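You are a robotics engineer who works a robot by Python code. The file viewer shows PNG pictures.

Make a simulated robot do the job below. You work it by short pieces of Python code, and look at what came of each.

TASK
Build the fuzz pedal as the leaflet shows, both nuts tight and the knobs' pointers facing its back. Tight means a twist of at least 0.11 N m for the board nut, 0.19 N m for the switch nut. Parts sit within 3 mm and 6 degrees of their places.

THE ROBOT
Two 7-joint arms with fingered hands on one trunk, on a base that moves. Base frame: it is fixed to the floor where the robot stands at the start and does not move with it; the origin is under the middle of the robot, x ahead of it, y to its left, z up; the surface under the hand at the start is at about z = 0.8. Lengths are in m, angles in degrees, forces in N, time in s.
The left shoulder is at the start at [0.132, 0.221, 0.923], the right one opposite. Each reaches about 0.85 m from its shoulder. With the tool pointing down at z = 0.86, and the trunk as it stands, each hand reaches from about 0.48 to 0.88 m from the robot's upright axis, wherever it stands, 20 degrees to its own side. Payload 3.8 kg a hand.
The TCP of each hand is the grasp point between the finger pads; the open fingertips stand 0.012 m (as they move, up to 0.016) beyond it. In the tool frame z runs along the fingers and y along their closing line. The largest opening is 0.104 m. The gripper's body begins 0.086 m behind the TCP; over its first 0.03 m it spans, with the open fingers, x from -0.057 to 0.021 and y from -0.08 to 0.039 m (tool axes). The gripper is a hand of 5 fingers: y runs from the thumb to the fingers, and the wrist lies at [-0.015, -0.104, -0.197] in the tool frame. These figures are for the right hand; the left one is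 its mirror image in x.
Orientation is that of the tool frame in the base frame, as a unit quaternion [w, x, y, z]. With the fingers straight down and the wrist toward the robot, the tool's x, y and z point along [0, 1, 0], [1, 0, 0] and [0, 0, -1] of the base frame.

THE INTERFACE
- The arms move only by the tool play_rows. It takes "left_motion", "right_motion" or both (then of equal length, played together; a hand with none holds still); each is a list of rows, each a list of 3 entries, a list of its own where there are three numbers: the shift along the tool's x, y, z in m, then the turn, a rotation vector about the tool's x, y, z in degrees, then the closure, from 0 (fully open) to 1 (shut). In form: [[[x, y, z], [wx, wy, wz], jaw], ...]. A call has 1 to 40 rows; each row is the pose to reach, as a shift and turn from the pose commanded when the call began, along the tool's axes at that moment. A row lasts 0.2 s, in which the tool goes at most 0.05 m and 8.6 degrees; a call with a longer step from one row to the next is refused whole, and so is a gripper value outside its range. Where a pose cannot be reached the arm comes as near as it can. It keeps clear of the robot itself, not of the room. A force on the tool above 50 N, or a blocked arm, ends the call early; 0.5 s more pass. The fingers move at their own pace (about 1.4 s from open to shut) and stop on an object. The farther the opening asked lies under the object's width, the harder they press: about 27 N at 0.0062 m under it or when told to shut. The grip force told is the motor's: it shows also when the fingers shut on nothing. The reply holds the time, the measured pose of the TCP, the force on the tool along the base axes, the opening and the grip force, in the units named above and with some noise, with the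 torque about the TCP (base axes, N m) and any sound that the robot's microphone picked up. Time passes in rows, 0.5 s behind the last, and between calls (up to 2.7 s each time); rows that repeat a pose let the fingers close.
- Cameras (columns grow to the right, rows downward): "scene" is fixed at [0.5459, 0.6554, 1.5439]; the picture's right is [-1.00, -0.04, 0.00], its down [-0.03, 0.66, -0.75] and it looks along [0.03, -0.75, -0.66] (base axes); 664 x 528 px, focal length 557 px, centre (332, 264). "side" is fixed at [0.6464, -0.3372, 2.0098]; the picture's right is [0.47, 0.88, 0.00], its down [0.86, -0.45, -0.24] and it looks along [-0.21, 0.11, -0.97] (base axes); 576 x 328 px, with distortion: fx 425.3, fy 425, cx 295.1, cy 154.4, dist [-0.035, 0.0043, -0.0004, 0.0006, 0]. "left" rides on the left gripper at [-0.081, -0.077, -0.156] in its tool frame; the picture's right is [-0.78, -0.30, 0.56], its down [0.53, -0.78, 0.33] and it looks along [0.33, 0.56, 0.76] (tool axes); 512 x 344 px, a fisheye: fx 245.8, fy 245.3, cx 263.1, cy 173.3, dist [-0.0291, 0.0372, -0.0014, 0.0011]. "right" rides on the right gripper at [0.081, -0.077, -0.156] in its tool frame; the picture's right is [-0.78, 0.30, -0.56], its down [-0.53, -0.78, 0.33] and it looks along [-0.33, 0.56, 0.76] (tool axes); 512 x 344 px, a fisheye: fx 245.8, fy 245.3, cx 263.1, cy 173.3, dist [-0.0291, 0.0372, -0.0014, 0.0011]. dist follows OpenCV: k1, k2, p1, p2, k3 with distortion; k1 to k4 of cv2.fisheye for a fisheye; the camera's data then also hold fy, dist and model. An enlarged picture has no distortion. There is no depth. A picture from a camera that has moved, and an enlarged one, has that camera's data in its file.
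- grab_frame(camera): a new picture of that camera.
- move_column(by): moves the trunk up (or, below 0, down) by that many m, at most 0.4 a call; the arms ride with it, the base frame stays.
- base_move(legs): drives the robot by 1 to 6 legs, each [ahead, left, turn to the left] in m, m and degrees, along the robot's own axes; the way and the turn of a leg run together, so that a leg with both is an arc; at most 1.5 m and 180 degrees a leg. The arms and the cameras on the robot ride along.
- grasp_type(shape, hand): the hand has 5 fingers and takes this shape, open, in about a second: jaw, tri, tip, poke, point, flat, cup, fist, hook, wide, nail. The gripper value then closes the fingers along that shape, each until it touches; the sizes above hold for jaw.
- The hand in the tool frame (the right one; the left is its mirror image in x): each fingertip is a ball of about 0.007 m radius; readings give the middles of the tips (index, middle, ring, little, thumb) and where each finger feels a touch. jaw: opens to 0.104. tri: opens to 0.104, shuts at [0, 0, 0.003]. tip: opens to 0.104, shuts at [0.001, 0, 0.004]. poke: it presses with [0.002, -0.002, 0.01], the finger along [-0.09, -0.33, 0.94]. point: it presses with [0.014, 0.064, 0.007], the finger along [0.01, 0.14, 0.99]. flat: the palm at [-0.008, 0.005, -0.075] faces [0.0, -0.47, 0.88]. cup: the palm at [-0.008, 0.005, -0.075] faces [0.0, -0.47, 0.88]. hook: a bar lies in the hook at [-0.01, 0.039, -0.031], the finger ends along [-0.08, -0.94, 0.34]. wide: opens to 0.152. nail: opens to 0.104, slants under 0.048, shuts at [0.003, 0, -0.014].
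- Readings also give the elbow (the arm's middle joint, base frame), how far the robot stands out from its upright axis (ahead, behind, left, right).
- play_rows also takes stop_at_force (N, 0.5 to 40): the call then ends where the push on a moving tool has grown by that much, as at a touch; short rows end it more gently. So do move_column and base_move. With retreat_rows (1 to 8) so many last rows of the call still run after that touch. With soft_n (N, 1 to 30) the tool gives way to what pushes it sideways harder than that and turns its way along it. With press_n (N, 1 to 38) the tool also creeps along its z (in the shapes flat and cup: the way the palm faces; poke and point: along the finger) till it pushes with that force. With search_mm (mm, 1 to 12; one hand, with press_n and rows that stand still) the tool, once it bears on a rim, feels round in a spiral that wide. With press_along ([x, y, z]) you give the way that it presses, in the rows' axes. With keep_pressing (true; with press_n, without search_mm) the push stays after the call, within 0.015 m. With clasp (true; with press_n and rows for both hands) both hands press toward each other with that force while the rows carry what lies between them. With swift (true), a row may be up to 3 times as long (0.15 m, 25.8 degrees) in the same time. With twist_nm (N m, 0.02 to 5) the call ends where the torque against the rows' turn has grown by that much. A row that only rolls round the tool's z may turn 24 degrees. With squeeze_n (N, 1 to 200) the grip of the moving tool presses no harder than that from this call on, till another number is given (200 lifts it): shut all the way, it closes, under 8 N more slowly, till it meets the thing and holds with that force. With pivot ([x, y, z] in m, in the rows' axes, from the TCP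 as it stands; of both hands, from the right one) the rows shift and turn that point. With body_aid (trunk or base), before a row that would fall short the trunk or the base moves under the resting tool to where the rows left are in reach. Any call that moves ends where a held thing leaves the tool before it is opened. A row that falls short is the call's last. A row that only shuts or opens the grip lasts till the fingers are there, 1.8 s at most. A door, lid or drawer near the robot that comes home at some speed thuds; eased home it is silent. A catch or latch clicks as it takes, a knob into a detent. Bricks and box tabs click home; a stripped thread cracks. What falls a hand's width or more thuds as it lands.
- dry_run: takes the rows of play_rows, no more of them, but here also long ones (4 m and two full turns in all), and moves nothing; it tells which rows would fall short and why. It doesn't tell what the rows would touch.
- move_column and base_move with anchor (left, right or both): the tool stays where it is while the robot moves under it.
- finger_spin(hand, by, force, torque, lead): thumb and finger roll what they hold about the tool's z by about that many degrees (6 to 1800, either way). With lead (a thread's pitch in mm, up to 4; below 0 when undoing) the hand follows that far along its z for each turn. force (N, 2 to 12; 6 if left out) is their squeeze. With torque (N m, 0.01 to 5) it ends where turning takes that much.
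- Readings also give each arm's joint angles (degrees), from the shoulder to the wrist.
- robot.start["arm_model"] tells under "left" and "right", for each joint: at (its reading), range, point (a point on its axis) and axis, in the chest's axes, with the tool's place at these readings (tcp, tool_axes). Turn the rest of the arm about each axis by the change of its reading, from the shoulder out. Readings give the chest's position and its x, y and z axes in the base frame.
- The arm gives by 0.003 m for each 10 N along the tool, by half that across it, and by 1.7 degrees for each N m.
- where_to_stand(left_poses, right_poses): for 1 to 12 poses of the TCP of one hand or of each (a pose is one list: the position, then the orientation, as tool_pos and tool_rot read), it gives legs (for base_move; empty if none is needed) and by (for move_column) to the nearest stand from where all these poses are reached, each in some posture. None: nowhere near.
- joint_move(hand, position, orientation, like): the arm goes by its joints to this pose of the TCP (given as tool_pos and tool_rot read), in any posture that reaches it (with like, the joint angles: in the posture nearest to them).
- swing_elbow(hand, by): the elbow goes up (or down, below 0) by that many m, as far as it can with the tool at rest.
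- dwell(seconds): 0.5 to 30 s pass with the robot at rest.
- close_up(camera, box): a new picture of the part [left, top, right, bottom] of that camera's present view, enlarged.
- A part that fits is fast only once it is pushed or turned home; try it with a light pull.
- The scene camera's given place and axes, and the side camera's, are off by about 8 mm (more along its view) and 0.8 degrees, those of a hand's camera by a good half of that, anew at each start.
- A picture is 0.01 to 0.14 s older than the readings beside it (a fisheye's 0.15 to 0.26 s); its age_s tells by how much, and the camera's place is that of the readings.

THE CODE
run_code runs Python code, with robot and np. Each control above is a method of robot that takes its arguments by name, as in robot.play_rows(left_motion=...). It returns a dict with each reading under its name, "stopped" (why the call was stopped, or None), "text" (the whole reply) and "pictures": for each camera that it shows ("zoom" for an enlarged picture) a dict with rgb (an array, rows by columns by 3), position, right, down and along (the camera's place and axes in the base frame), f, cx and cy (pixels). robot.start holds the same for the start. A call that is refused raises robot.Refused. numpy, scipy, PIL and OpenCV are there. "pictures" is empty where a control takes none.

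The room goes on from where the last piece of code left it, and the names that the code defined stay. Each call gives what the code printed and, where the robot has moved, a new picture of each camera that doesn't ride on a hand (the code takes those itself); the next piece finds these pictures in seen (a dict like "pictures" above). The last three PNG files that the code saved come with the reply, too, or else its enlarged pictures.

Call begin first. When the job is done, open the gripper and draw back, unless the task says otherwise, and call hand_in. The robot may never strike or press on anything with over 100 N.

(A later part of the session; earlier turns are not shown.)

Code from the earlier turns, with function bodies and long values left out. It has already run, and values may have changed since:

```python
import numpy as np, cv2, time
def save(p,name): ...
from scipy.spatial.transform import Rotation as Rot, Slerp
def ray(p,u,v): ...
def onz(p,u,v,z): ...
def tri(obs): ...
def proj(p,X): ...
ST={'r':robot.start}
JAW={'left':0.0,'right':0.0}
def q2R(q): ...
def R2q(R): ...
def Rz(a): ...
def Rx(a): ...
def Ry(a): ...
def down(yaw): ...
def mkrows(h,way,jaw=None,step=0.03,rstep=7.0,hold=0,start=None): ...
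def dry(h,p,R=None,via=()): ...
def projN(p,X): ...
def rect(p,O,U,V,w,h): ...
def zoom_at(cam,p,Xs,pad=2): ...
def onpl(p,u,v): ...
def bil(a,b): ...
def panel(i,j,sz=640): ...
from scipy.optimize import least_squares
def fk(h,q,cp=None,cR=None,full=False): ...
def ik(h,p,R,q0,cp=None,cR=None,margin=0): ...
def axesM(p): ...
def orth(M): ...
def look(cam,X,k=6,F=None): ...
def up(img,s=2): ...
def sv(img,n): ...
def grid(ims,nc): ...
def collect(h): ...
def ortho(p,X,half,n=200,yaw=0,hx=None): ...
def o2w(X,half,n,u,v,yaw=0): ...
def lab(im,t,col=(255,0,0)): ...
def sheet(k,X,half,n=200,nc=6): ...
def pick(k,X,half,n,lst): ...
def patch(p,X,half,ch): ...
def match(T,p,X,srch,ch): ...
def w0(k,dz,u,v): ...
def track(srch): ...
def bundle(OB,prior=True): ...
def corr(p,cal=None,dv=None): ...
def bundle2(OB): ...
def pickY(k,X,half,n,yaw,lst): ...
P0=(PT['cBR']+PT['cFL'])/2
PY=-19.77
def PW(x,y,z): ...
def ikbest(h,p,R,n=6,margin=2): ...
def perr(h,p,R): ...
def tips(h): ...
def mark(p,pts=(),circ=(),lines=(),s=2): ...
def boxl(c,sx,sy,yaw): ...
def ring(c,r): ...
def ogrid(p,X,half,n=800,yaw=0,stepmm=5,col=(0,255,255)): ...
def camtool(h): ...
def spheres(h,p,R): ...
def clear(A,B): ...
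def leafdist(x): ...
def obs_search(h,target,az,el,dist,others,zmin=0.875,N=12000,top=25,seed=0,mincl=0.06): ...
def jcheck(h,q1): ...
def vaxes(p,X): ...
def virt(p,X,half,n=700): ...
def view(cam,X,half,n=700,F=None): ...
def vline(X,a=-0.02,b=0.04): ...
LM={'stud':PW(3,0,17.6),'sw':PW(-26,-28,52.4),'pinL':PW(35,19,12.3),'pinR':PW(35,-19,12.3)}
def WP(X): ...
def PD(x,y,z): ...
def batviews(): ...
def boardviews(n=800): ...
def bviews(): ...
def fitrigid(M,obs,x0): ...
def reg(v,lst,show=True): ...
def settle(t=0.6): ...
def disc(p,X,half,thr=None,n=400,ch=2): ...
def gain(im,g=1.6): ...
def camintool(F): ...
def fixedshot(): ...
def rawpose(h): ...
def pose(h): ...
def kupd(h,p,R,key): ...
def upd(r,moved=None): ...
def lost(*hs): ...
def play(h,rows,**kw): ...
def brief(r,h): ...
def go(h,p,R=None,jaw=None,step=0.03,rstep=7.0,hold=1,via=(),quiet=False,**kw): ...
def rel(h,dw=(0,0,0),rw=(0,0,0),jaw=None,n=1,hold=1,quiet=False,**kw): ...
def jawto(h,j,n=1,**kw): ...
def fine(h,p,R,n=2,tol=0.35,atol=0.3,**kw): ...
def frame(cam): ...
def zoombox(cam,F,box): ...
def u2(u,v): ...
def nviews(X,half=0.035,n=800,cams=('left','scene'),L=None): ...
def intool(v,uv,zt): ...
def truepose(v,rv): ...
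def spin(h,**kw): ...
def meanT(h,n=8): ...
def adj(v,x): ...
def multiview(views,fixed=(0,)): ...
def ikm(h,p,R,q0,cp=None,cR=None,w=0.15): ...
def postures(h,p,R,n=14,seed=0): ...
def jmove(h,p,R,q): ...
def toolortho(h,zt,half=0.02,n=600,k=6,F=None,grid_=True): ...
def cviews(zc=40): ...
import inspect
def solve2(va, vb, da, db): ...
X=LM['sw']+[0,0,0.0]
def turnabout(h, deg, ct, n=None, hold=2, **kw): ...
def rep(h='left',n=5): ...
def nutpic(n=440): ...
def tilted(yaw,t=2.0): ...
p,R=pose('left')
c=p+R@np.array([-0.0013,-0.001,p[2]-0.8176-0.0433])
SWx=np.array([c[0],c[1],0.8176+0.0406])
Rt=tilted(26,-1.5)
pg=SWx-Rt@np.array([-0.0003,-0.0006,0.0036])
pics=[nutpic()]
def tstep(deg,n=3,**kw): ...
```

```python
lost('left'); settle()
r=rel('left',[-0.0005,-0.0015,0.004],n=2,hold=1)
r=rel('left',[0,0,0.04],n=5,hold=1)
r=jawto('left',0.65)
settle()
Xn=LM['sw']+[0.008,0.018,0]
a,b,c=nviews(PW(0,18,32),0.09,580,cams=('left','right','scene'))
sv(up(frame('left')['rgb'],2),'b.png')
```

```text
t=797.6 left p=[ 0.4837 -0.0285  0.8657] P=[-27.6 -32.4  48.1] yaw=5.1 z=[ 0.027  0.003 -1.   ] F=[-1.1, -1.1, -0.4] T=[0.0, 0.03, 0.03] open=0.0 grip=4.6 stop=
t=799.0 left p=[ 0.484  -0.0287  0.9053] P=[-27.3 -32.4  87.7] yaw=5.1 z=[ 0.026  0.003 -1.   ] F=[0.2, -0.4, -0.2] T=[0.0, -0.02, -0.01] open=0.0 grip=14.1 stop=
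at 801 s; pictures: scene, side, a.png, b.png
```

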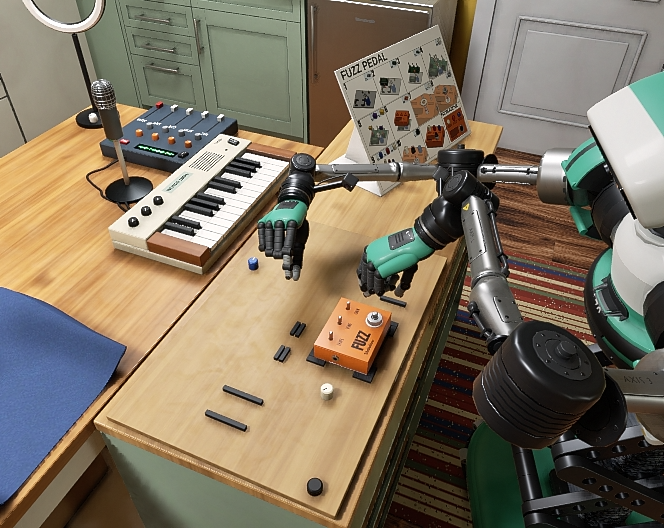

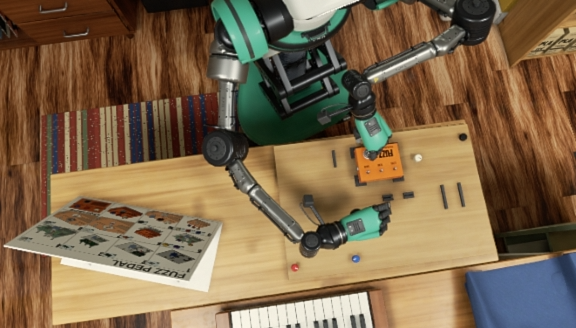

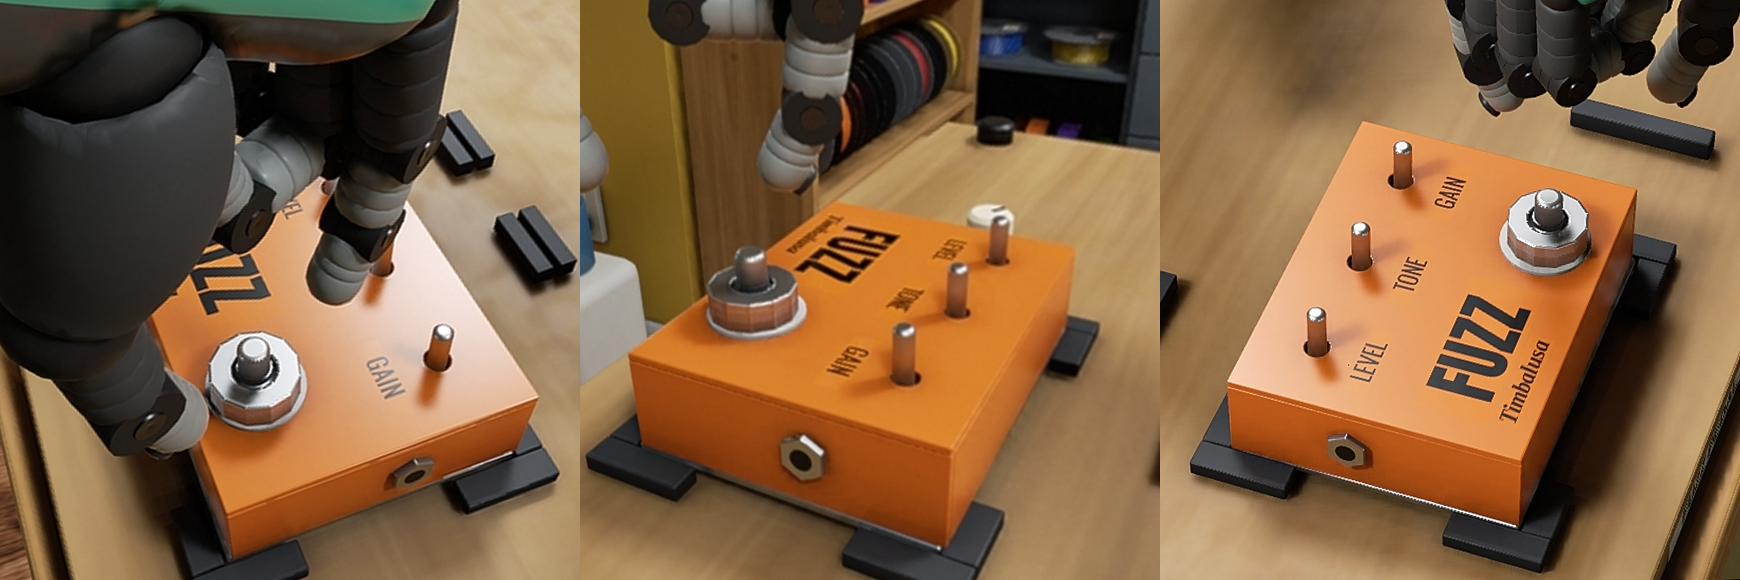

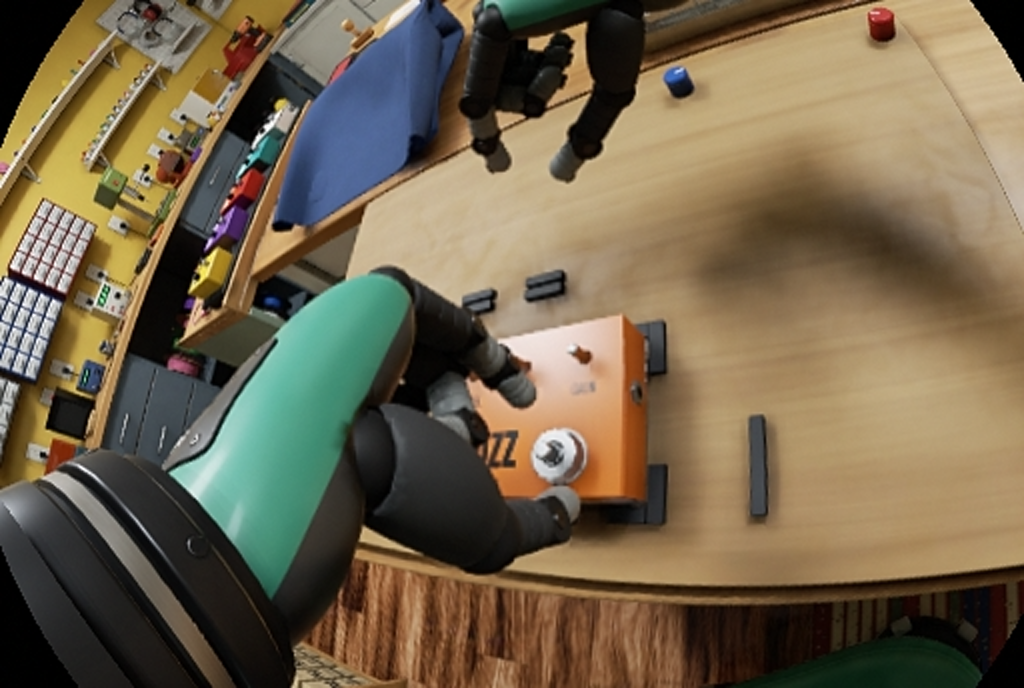

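```python
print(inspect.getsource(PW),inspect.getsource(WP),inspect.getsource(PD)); print(P0,PY)
LMP={k:WP(v) for k,v in LM.items()}
def fitped(obs,x0=None):
    def pts(x,names): return np.array([np.r_[x[:2],P0[2]]+Rz(x[2])@(LMP[k]/1000) for k in names])
    def res(x):
        out=[]
        for v,d in obs:
            names=list(d); U=np.array([d[k] for k in names],float); Xs=pts(x,names)
            s=v['f']/np.linalg.norm(Xs[0]-v['position'])/1000
            out+=list(((projN(v,Xs)-U)/s).ravel())
        return np.array(out)
    s=least_squares(res,np.r_[P0[:2],PY] if x0 is None else x0,x_scale=[0.001,0.001,1]); print(s.x,'rms mm',np.sqrt(np.mean(s.fun**2)).round(2)); return s.x
ob_b=dict(sw=(170,255),s1=(420,221),s2=(378,268),s3=(324,328),tFR=(48,355),tBR=(372,450),tBL=(495,246),tFL=(249,204))
ob_c=dict(sw=(389,197),s1=(156,314),s2=(200,229),s3=(242,148),tBL=(67,383),tFL=(364,461),tFR=(477,187),tBR=(202,121))
ob_a=dict(sw=(253,347),s3=(443,331),tBR=(539,397),tFR=(227,514))
for o in [[(a,ob_a)],[(b,ob_b)],[(c,ob_c)],[(a,ob_a),(b,ob_b),(c,ob_c)]]: x=fitped(o)
print((x[:2]-P0[:2])*1000,x[2]-PY)
print(ST['r']['text'])
```

```text
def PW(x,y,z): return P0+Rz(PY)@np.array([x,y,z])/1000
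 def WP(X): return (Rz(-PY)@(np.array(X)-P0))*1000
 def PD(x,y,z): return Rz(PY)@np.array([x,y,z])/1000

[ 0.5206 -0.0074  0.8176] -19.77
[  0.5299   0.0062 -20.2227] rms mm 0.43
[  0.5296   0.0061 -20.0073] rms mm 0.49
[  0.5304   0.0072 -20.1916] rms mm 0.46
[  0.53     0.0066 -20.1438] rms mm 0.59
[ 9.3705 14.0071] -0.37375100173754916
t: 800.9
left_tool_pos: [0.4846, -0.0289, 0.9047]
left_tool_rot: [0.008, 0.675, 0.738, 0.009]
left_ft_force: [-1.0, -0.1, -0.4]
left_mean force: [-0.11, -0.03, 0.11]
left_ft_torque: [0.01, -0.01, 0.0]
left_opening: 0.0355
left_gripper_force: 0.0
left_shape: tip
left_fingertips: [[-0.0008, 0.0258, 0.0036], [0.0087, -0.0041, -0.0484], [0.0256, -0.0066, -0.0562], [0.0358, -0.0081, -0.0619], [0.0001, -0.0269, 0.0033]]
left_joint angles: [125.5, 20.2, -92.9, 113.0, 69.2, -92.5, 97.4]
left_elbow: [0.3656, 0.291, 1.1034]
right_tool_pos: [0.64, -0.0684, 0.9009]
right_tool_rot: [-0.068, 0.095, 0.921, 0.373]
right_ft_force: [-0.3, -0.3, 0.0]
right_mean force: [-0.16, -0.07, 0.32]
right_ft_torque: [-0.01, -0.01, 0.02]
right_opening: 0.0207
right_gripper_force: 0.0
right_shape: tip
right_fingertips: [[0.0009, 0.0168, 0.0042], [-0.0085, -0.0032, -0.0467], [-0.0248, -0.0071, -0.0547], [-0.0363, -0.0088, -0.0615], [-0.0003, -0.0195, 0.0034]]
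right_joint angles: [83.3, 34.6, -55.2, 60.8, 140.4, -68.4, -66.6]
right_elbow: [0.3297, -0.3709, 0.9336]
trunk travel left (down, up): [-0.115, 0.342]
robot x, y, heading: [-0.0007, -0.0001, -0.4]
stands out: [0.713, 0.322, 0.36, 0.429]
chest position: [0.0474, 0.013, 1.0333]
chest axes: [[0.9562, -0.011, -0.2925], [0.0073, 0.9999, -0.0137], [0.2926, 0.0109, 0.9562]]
at 801 s; pictures: none, as the robot has not moved
```

```python
P0_old,PY_old=P0.copy(),PY
P0=np.array([0.5298,0.0063,P0[2]]); PY=-20.14
LM={k:PW(*v) for k,v in LMP.items()}
print(LM['sw'])
rel('left',[0,0,0.015],n=2,hold=1,quiet=True)
r=robot.grasp_type(shape='tri',hand='left'); upd(r); JAW['left']=0.0
for j in (0.66,0.76,0.82):
    r=jawto('left',j,n=2); print(j,r['left_opening'],(np.array(r['left_fingertips'])*1000).round(1).tolist())
r=jawto('left',0.76,n=2)
settle()
p,R=pose('left')
a,b,c=nviews(p,0.05,580,cams=('left','right','scene'))
```

```text
[ 0.4956 -0.0111  0.8705]
0.66 0.0358 [[-8.7, 24.1, 3.6], [9.1, 23.8, 4.2], [24.6, -7.6, -54.7], [36.0, -8.1, -60.8], [0.7, -25.1, 3.1]]
0.76 0.0236 [[-8.2, 18.4, 3.8], [10.0, 18.6, 3.5], [24.6, -7.6, -54.7], [37.2, -8.3, -60.8], [0.4, -19.9, 3.2]]
0.82 0.0162 [[-8.9, 16.1, 4.0], [8.8, 15.9, 4.2], [25.0, -6.8, -55.7], [36.6, -8.2, -63.3], [0.4, -16.1, 2.1]]
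at 808 s; pictures: scene, side, a.png
```

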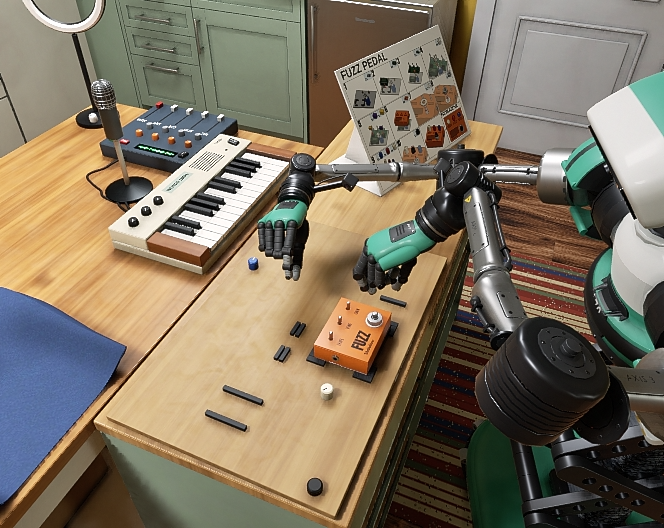

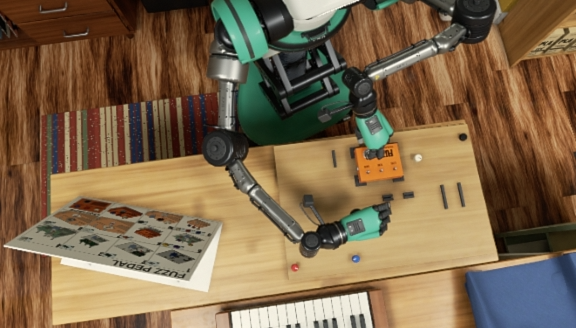

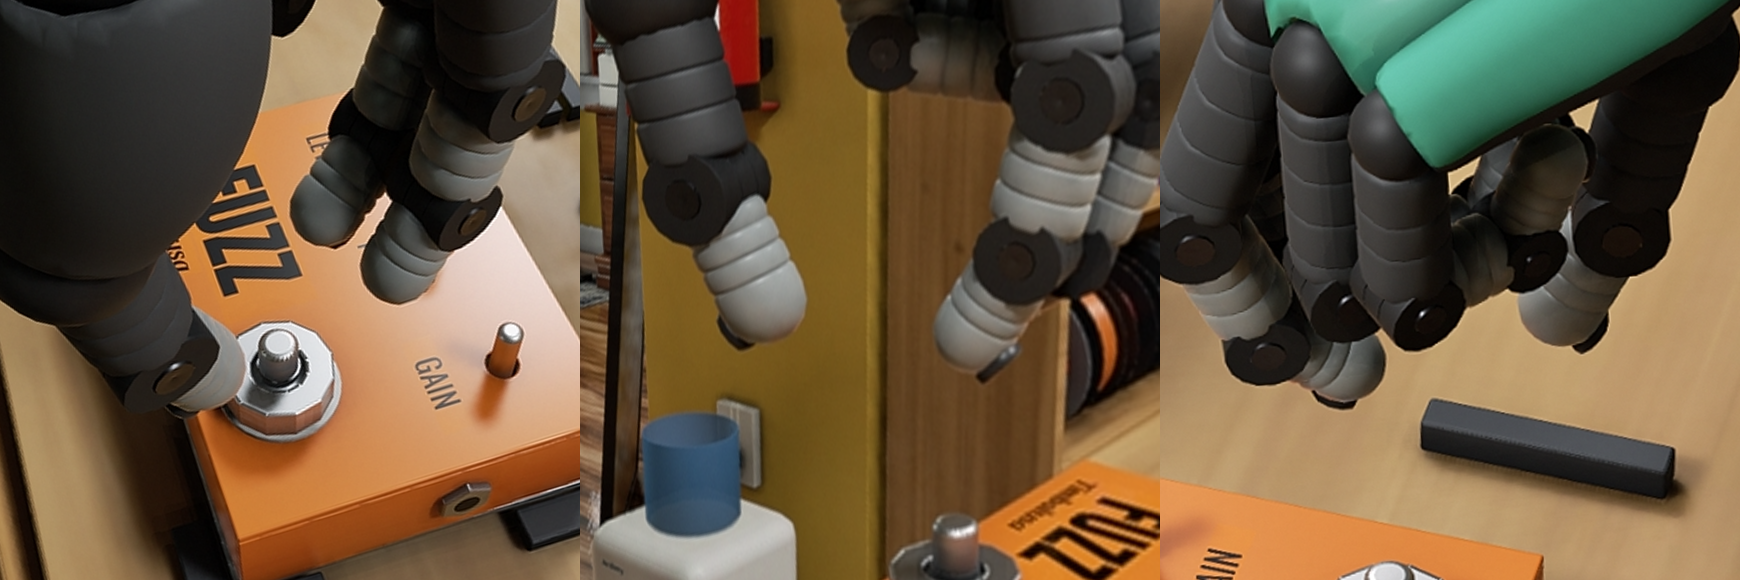

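```python
CT=np.array([0.0003,0.0004,0.0036])
SWx=np.array([LM['sw'][0],LM['sw'][1],0.8176+0.041])
Rt=tilted(26,-0.8)
pg=SWx-Rt@CT; print(WP(pg))
go('left',pg+[0,0,0.035],Rt,jaw=0.66,step=0.01,rstep=5,hold=2)
go('left',pg+[0,0,0.005],Rt,step=0.005,hold=2,stop_at_force=3)
settle(); rep(n=2)
p,R=pose('left')
sv(toolortho('left',p[2]-0.8176-0.0433,0.025,700),'b.png')
X=LM['sw']
a,b=nviews(X+[0,0,-0.008],0.03,800,cams=('left','right'),L=[vline(LM['sw'],-0.025,0.02)])
print(ST['r']['left_joint angles'],ST['r']['left_elbow'])
```

```text
[-26.2006 -28.6597  44.607 ]
t=810.0 left p=[ 0.4957 -0.0111  0.897 ] P=[-26.1 -28.   79.4] yaw=26.1 z=[ 0.011  0.007 -1.   ] F=[0.14, 0.06, -0.03] T=[0.04, -0.04, -0.02] open=0.034 grip=0.1 stop=
t=811.7 left p=[ 0.4958 -0.0119  0.8674] P=[-25.7 -28.8  49.8] yaw=26.1 z=[ 0.011  0.007 -1.   ] F=[0.34, -0.42, -0.58] T=[-0.01, 0.01, 0.01] open=0.034 grip=0.2 stop=
 yaw 26.1 z 49.8 T [-0.015  0.04   0.01 ] F [ 0.   -0.09 -0.02] open 0.034 tips [-8.7 23.8  4.3] [ -0.1 -25.6   2.6] touch None None
Traceback (most recent call last):
  File "code155", line 9, in <module>
    sv(toolortho('left',p[2]-0.8176-0.0433,0.025,700),'b.png')
       ~~~~~~~~~^^^^^^^^^^^^^^^^^^^^^^^^^^^^^^^^^^^^^
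  File "code96", line 6, in toolortho
    F=F or frame(h); p,R=F['tool']; X=p+R@[0,0,zt]; z=look(h,X,k,F); ex,ey=R[:,0],R[:,1]
           ~~~~~^^^
  File "code67", line 61, in frame
    t,Rc=CT[cam]; Rt=M@Rc.T; kupd(cam,pos-Rt@t,Rt,'lastc')
         ~~^^^^^
IndexError: only integers, slices (`:`), ellipsis (`...`), numpy.newaxis (`None`) and integer or boolean arrays are valid indices
at 813 s; pictures: scene, side
```

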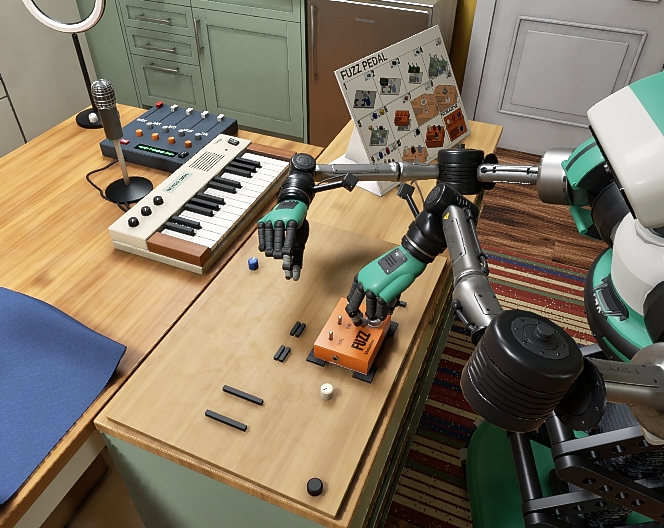

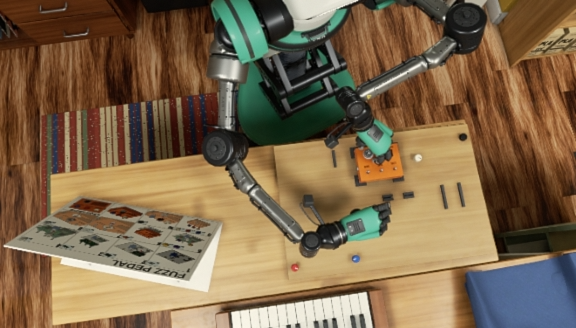

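```python
CTRI=CT.copy()
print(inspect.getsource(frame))
import linecache,re
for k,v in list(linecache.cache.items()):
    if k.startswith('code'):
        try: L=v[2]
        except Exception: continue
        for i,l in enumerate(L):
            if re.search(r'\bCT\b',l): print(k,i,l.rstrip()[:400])
```

```text
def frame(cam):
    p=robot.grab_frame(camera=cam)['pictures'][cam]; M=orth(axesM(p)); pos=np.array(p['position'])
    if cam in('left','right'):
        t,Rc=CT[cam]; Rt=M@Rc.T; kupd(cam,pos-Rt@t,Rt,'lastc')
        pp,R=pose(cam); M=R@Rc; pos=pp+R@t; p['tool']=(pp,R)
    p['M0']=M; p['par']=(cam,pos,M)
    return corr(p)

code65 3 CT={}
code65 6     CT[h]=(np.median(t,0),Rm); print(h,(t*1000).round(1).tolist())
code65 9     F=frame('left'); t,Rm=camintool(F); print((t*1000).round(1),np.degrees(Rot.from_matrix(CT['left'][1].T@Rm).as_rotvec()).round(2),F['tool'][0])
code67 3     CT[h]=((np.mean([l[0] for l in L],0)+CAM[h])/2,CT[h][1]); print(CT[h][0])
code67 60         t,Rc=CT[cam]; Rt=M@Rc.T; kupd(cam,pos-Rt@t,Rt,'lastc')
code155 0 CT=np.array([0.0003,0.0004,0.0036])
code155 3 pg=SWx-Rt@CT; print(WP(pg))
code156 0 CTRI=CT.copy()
at 813 s; pictures: none, as the robot has not moved
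```

```python
CT={'left':camintool(a['src']),'right':camintool(b['src'])}
print(CT['left'][0],CT['right'][0])
p,R=pose('left')
sv(toolortho('left',p[2]-0.8176-0.0433,0.025,700),'b.png')
X=LM['sw']
a,b=nviews(X+[0,0,-0.008],0.03,800,cams=('left','right'),L=[vline(LM['sw'],-0.025,0.02)])
print(ST['r']['left_joint angles'],ST['r']['left_elbow'])
```

```text
[-0.081  -0.0769 -0.1559] [ 0.0814 -0.0776 -0.1561]
[123.4, 15.2, -97.6, 107.1, 70.6, -100.3, 115.4] [0.3749, 0.2638, 1.0958]
at 813 s; pictures: b.png, a.png
```

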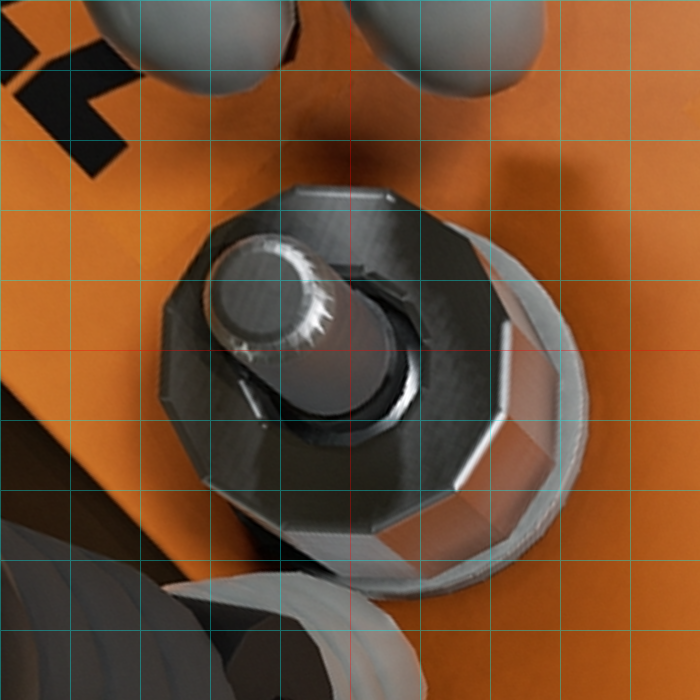

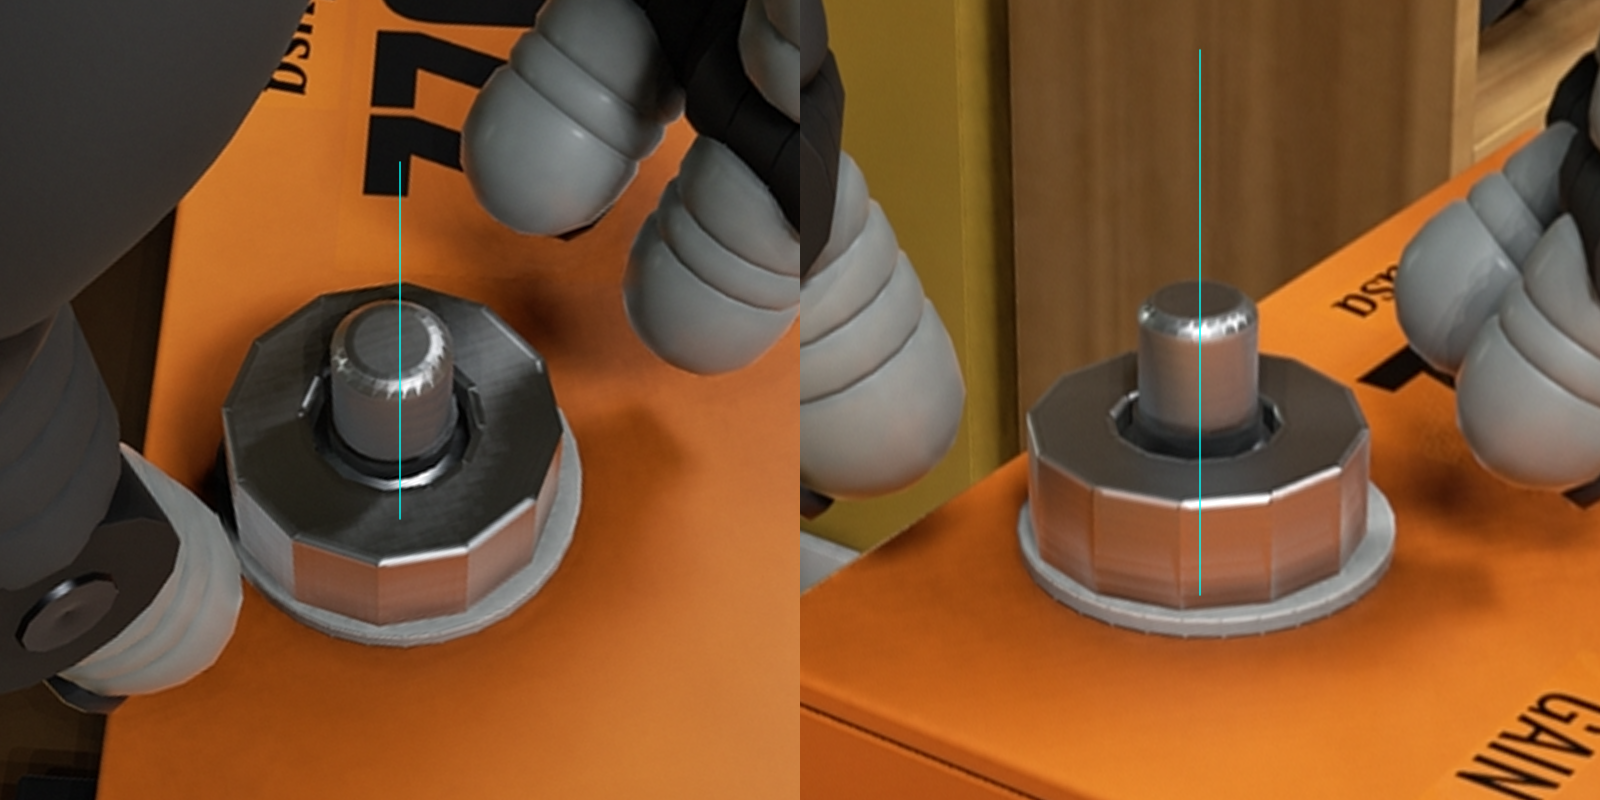

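```python
p,R=pose('left')
rel('left',R@np.array([0.0008,-0.0009,0])+[0,0,0.8176+0.0447-p[2]],n=3,hold=2)
rep(n=2)
def stroke(deg,sq,tw,per=4.0,ct=CTRI,h='left',jopen=0.69):
    p,R=pose(h); c=p+R@ct; n=int(np.ceil(abs(deg)/per))
    rows=[[[0,0,0],[0,0,0],1.0]]
    for i in range(1,n+1):
        M=Rz(deg*i/n); d=R.T@(c+M@(p-c)-p); w=R.T@np.array([0,0,deg*i/n]); rows.append([d.tolist(),w.tolist(),1.0])
    JAW[h]=1.0
    r=play(h,rows,squeeze_n=sq,twist_nm=tw)
    r2=jawto(h,jopen)
    brief(r,h); print('  ',r['stopped'],r.get('heard'),r2.get('heard'))
    print('  tips',(np.array(r[h+'_fingertips'])[[0,1,4]]*1000).round(1).tolist(),'touch',r.get(h+'_touch'))
    return r
pics=[nutpic()] if False else []
def nutpic(n=440):
    v=view('right',PW(-26.1,-28.1,42),0.02,n); return v['rgb']
pics=[nutpic()]
r=stroke(-20,22,0.25)
settle(); rep(n=1)
pics.append(nutpic())
p,R=pose('left')
sv(np.hstack(pics+[toolortho('left',p[2]-0.8176-0.0433,0.025,440)]),'a.png')
```

```text
t=814.4 left p=[ 0.4948 -0.0124  0.8623] P=[-26.4 -29.6  44.7] yaw=26.2 z=[ 0.009  0.007 -1.   ] F=[-0.32, -0.08, 0.05] T=[0.01, 0.03, -0.02] open=0.034 grip=0.0 stop=
 yaw 26.2 z 44.7 T [ 0.005 -0.03   0.015] F [ 0.12 -0.24 -0.08] open 0.034 tips [-8.7 23.8  4.3] [ -0.1 -25.6   2.6] touch None None
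t=818.0 left p=[ 0.4948 -0.0121  0.8623] P=[-26.5 -29.4  44.7] yaw=6.2 z=[ 0.013  0.003 -1.   ] F=[-1.7, 0.8, 0.1] T=[0.04, -0.02, 0.13] open=0.014 grip=22.0 stop=
   None None None
  tips [[-8.6, 15.9, 4.6], [9.5, 14.5, 4.5], [-1.6, -16.7, 3.0]] touch [[-0.0062, 0.0107, 0.0053], [0.0059, 0.0103, 0.0048], None, None, [-0.0015, -0.0118, 0.003]]
 yaw 6.2 z 44.7 T [-0.03 -0.01  0.  ] F [0.43 0.06 0.08] open 0.0321 tips [-7.5 23.   3.7] [ -0.5 -24.8   3.7] touch None None
at 821 s; pictures: scene, side, a.png
```

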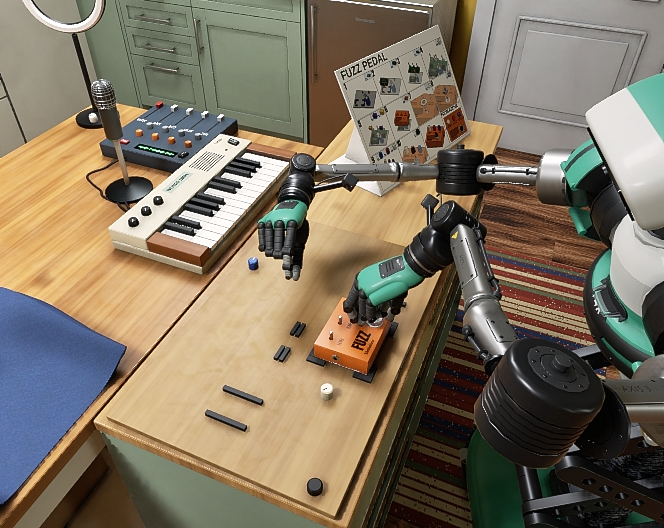

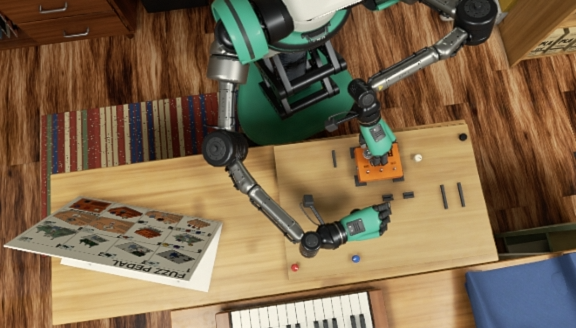

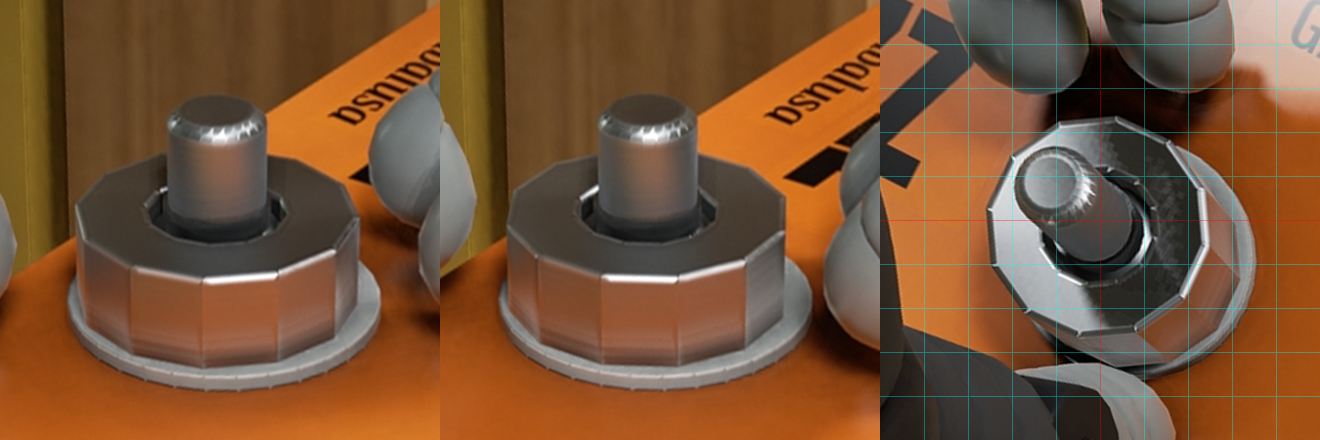

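```python
r=turnabout('left',8,[0.0003,-0.0003,0.0036],n=2,hold=1)
p,R=pose('left')
rel('left',R@np.array([0.0002,-0.0005,0])+[0,0,0.8176+0.0447-p[2]],n=1,hold=1)
r=stroke(-28,25,0.25)
settle(); rep(n=1)
pics.append(nutpic())
p,R=pose('left')
sv(np.hstack(pics[-2:]+[toolortho('left',p[2]-0.8176-0.0433,0.025,440)]),'a.png')
```

```text
t=821.8 left p=[ 0.4942 -0.0119  0.8623] P=[-27.2 -29.4  44.7] yaw=14.1 z=[ 0.016  0.003 -1.   ] F=[1.1, 0.5, 0.0] T=[-0.01, 0.0, -0.02] open=0.0321 grip=0.0 stop=
t=824.6 left p=[ 0.4939 -0.0112  0.8622] P=[-27.6 -28.8  44.6] yaw=-13.8 z=[ 0.016 -0.003 -1.   ] F=[0.7, 2.5, 1.5] T=[0.02, -0.06, 0.18] open=0.0152 grip=24.5 stop=
   None None None
  tips [[-8.9, 17.1, 4.2], [10.2, 14.0, 3.7], [-3.7, -16.1, 2.6]] touch [[-0.0078, 0.0128, 0.0044], [0.0061, 0.0108, 0.0068], None, None, [-0.003, -0.0116, 0.0035]]
 yaw -13.8 z 44.6 T [0.01 0.05 0.01] F [-0.44 -0.24 -0.52] open 0.0313 tips [-8.9 23.7  3.7] [ -0.5 -24.6   3. ] touch None None
at 827 s; pictures: scene, side, a.png
```

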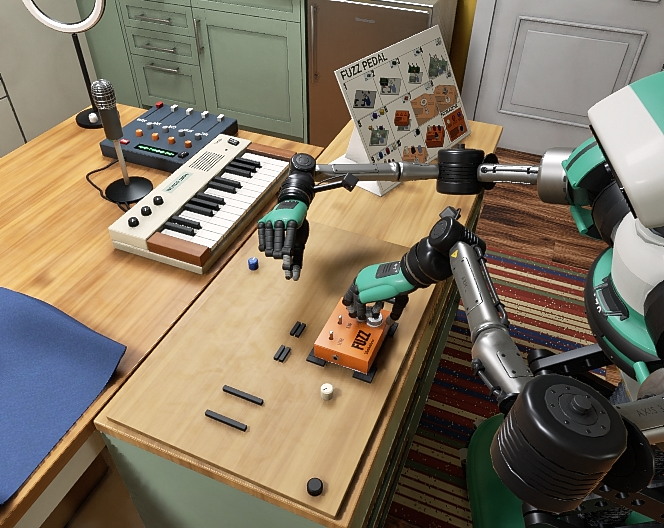

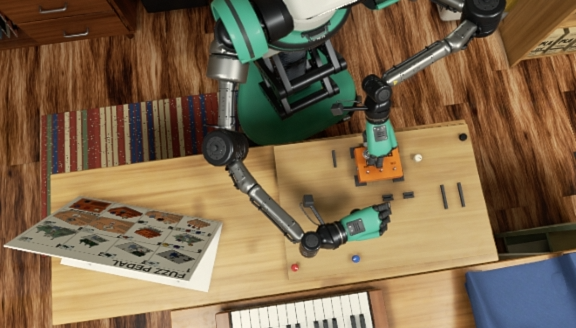

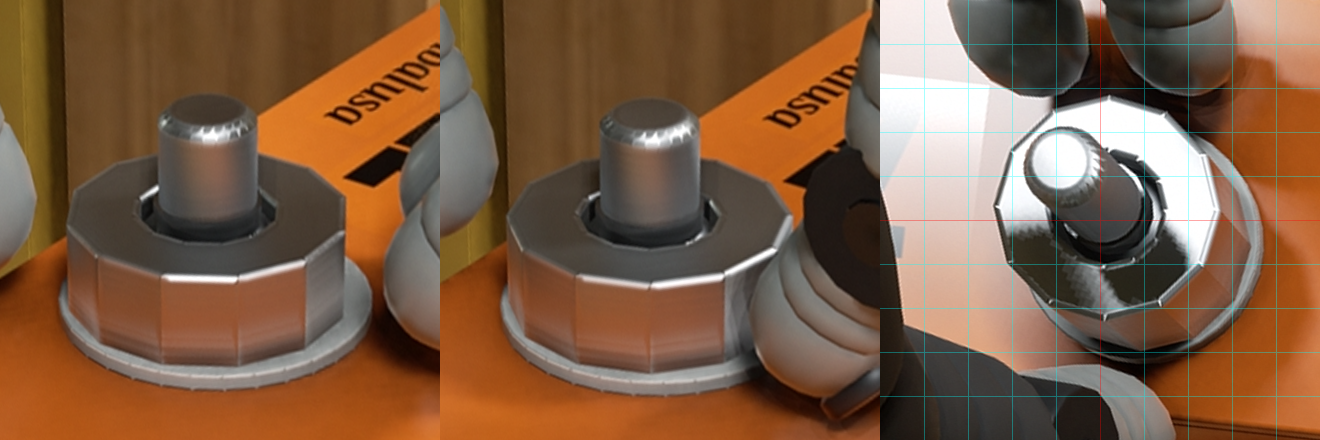

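```python
p,R=pose('left')
c=p+R@np.array([-0.0008,0.0011,p[2]-0.8176-0.0433]); print(WP(c))
SWx=(np.array([c[0],c[1],0])+np.array([*PW(-26.8,-28.9,0)[:2],0]))/2+[0,0,0.8176+0.0411]
def regrip(yaw):
    Rt=tilted(yaw,-0.8); pg=SWx-Rt@np.array([0.0003,0.0002,0.0036])
    p,R=pose('left')
    go('left',pg+[0,0,0.002],Rt,via=[(p+[0,0,0.002],R)],jaw=0.67,rstep=6,hold=1,quiet=True)
    go('left',pg,Rt,step=0.001,hold=2)
    settle(); rep(n=1)
regrip(29)
p,R=pose('left')
pics.append(nutpic())
sv(np.hstack(pics[-2:]+[toolortho('left',p[2]-0.8176-0.0433,0.025,440)]),'a.png')
```

```text
[-26.2142 -29.7521  43.3289]
t=830.4 left p=[ 0.4947 -0.0123  0.8621] P=[-26.6 -29.6  44.5] yaw=29.0 z=[ 0.012  0.005 -1.   ] F=[0.38, 0.14, 0.92] T=[-0.02, 0.05, 0.02] open=0.0331 grip=0.1 stop=
 yaw 29.0 z 44.2 T [ 0.01 -0.01 -0.01] F [ 0.19 -0.34  0.53] open 0.0364 tips [-9.  23.9  3.9] [ -0.1 -25.8   2.1] touch None None
at 832 s; pictures: scene, side, a.png
```

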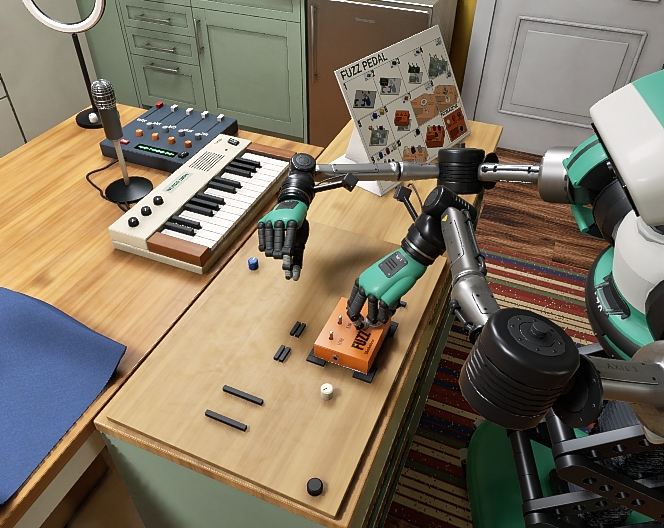

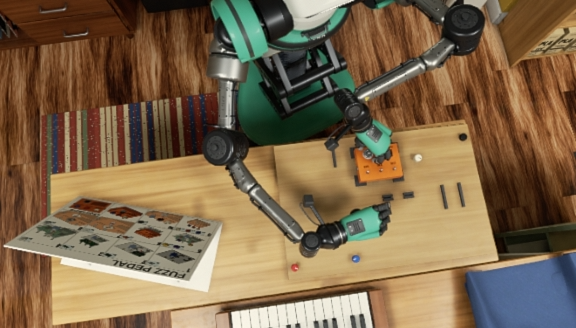

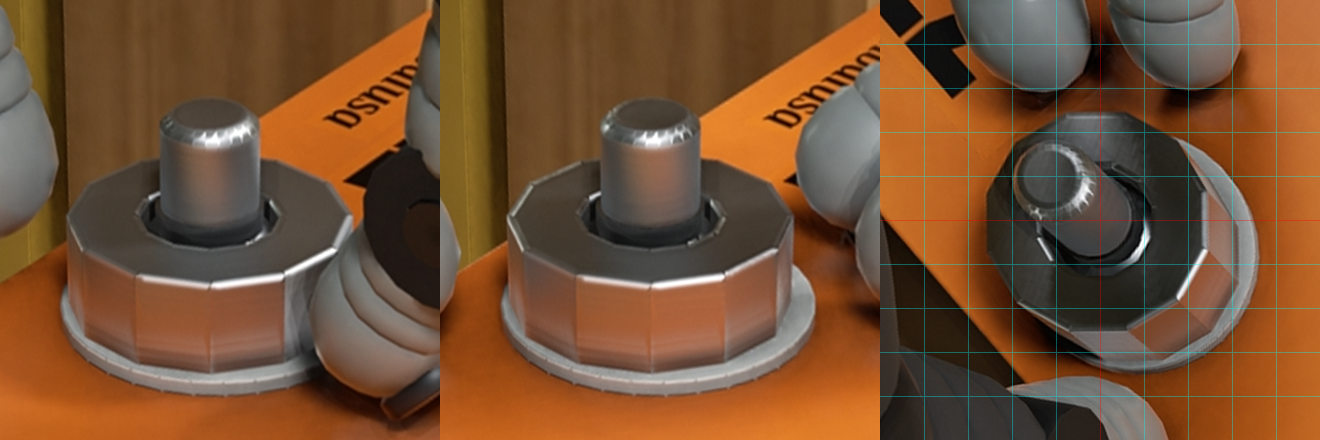

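```python
r=stroke(-38,26,0.26,ct=np.array([0.0003,0.0,0.0036]))
settle(); rep(n=1)
pics.append(nutpic())
p,R=pose('left')
sv(np.hstack(pics[-2:]+[toolortho('left',p[2]-0.8176-0.0433,0.025,440)]),'a.png')
```

```text
t=835.5 left p=[ 0.492  -0.018   0.8644] P=[-27.1 -35.8  46.8] yaw=2.4 z=[ 0.028 -0.002 -1.   ] F=[1.6, -9.0, 0.6] T=[0.06, -0.19, 0.07] open=0.0129 grip=25.8 stop=stopped in row 9 (left hand): the torque grew by the amount asked; the
   stopped in row 9 (left hand): the torque grew by the amount asked; the commanded pose is now the measured one None None
  tips [[-9.2, 9.6, 1.9], [12.4, 18.1, 4.6], [0.5, -15.0, 3.7]] touch [[-0.0053, 0.0078, 0.003], [0.0094, 0.0152, 0.0095], None, None, [0.0024, -0.0102, 0.0027]]
 yaw 2.4 z 46.8 T [ 0.04 -0.01  0.  ] F [0.24 0.06 0.03] open 0.0323 tips [-7.5 22.9  4. ] [  0.2 -24.1   2.7] touch None None
at 840 s; pictures: scene, side, a.png
```

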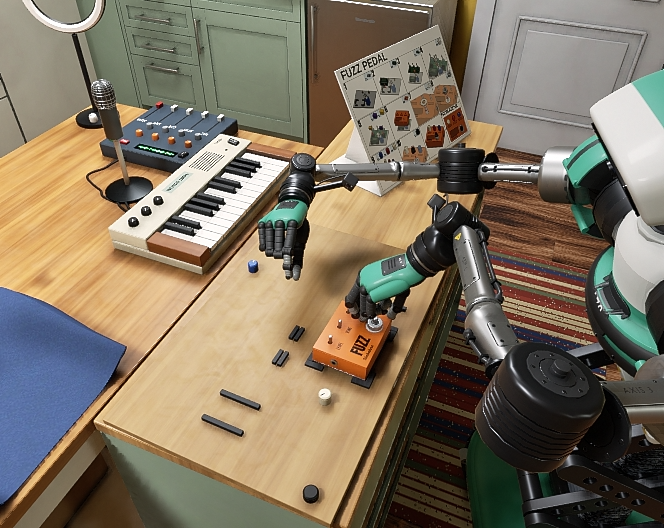

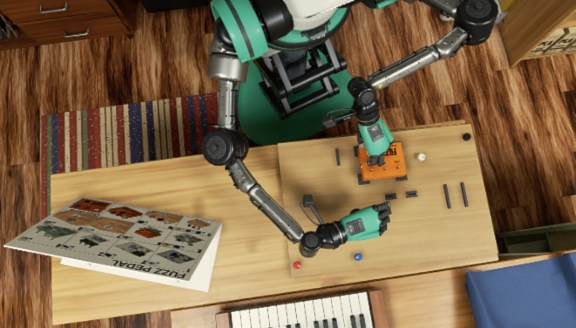

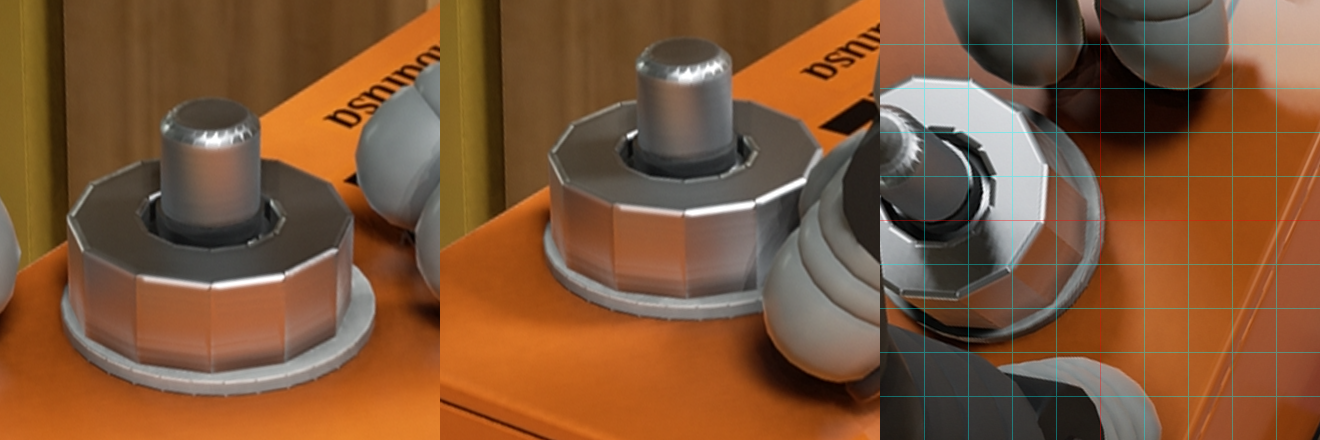

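```python
lost('left'); settle()
rel('left',[0,0,0.06],n=6,hold=1)
settle()
S0=robot.start['pictures']['scene']; S1=frame('scene')
S0c=dict(S1); S0c['rgb']=S0['rgb']
Xc=PW(80,-10,-6)
g0=ogrid(S0c,Xc,0.36,860,PY,50); g1=ogrid(S1,Xc,0.36,860,PY,50)
sv(np.hstack([g0,g1]),'a.png')
```

```text
t=842.1 left p=[ 0.493  -0.0138  0.9223] P=[-27.6 -31.5 104.8] yaw=2.7 z=[ 0.019  0.004 -1.   ] F=[-1.1, 0.1, 0.6] T=[-0.03, -0.01, 0.03] open=0.0323 grip=0.1 stop=
at 843 s; pictures: scene, side, a.png
```

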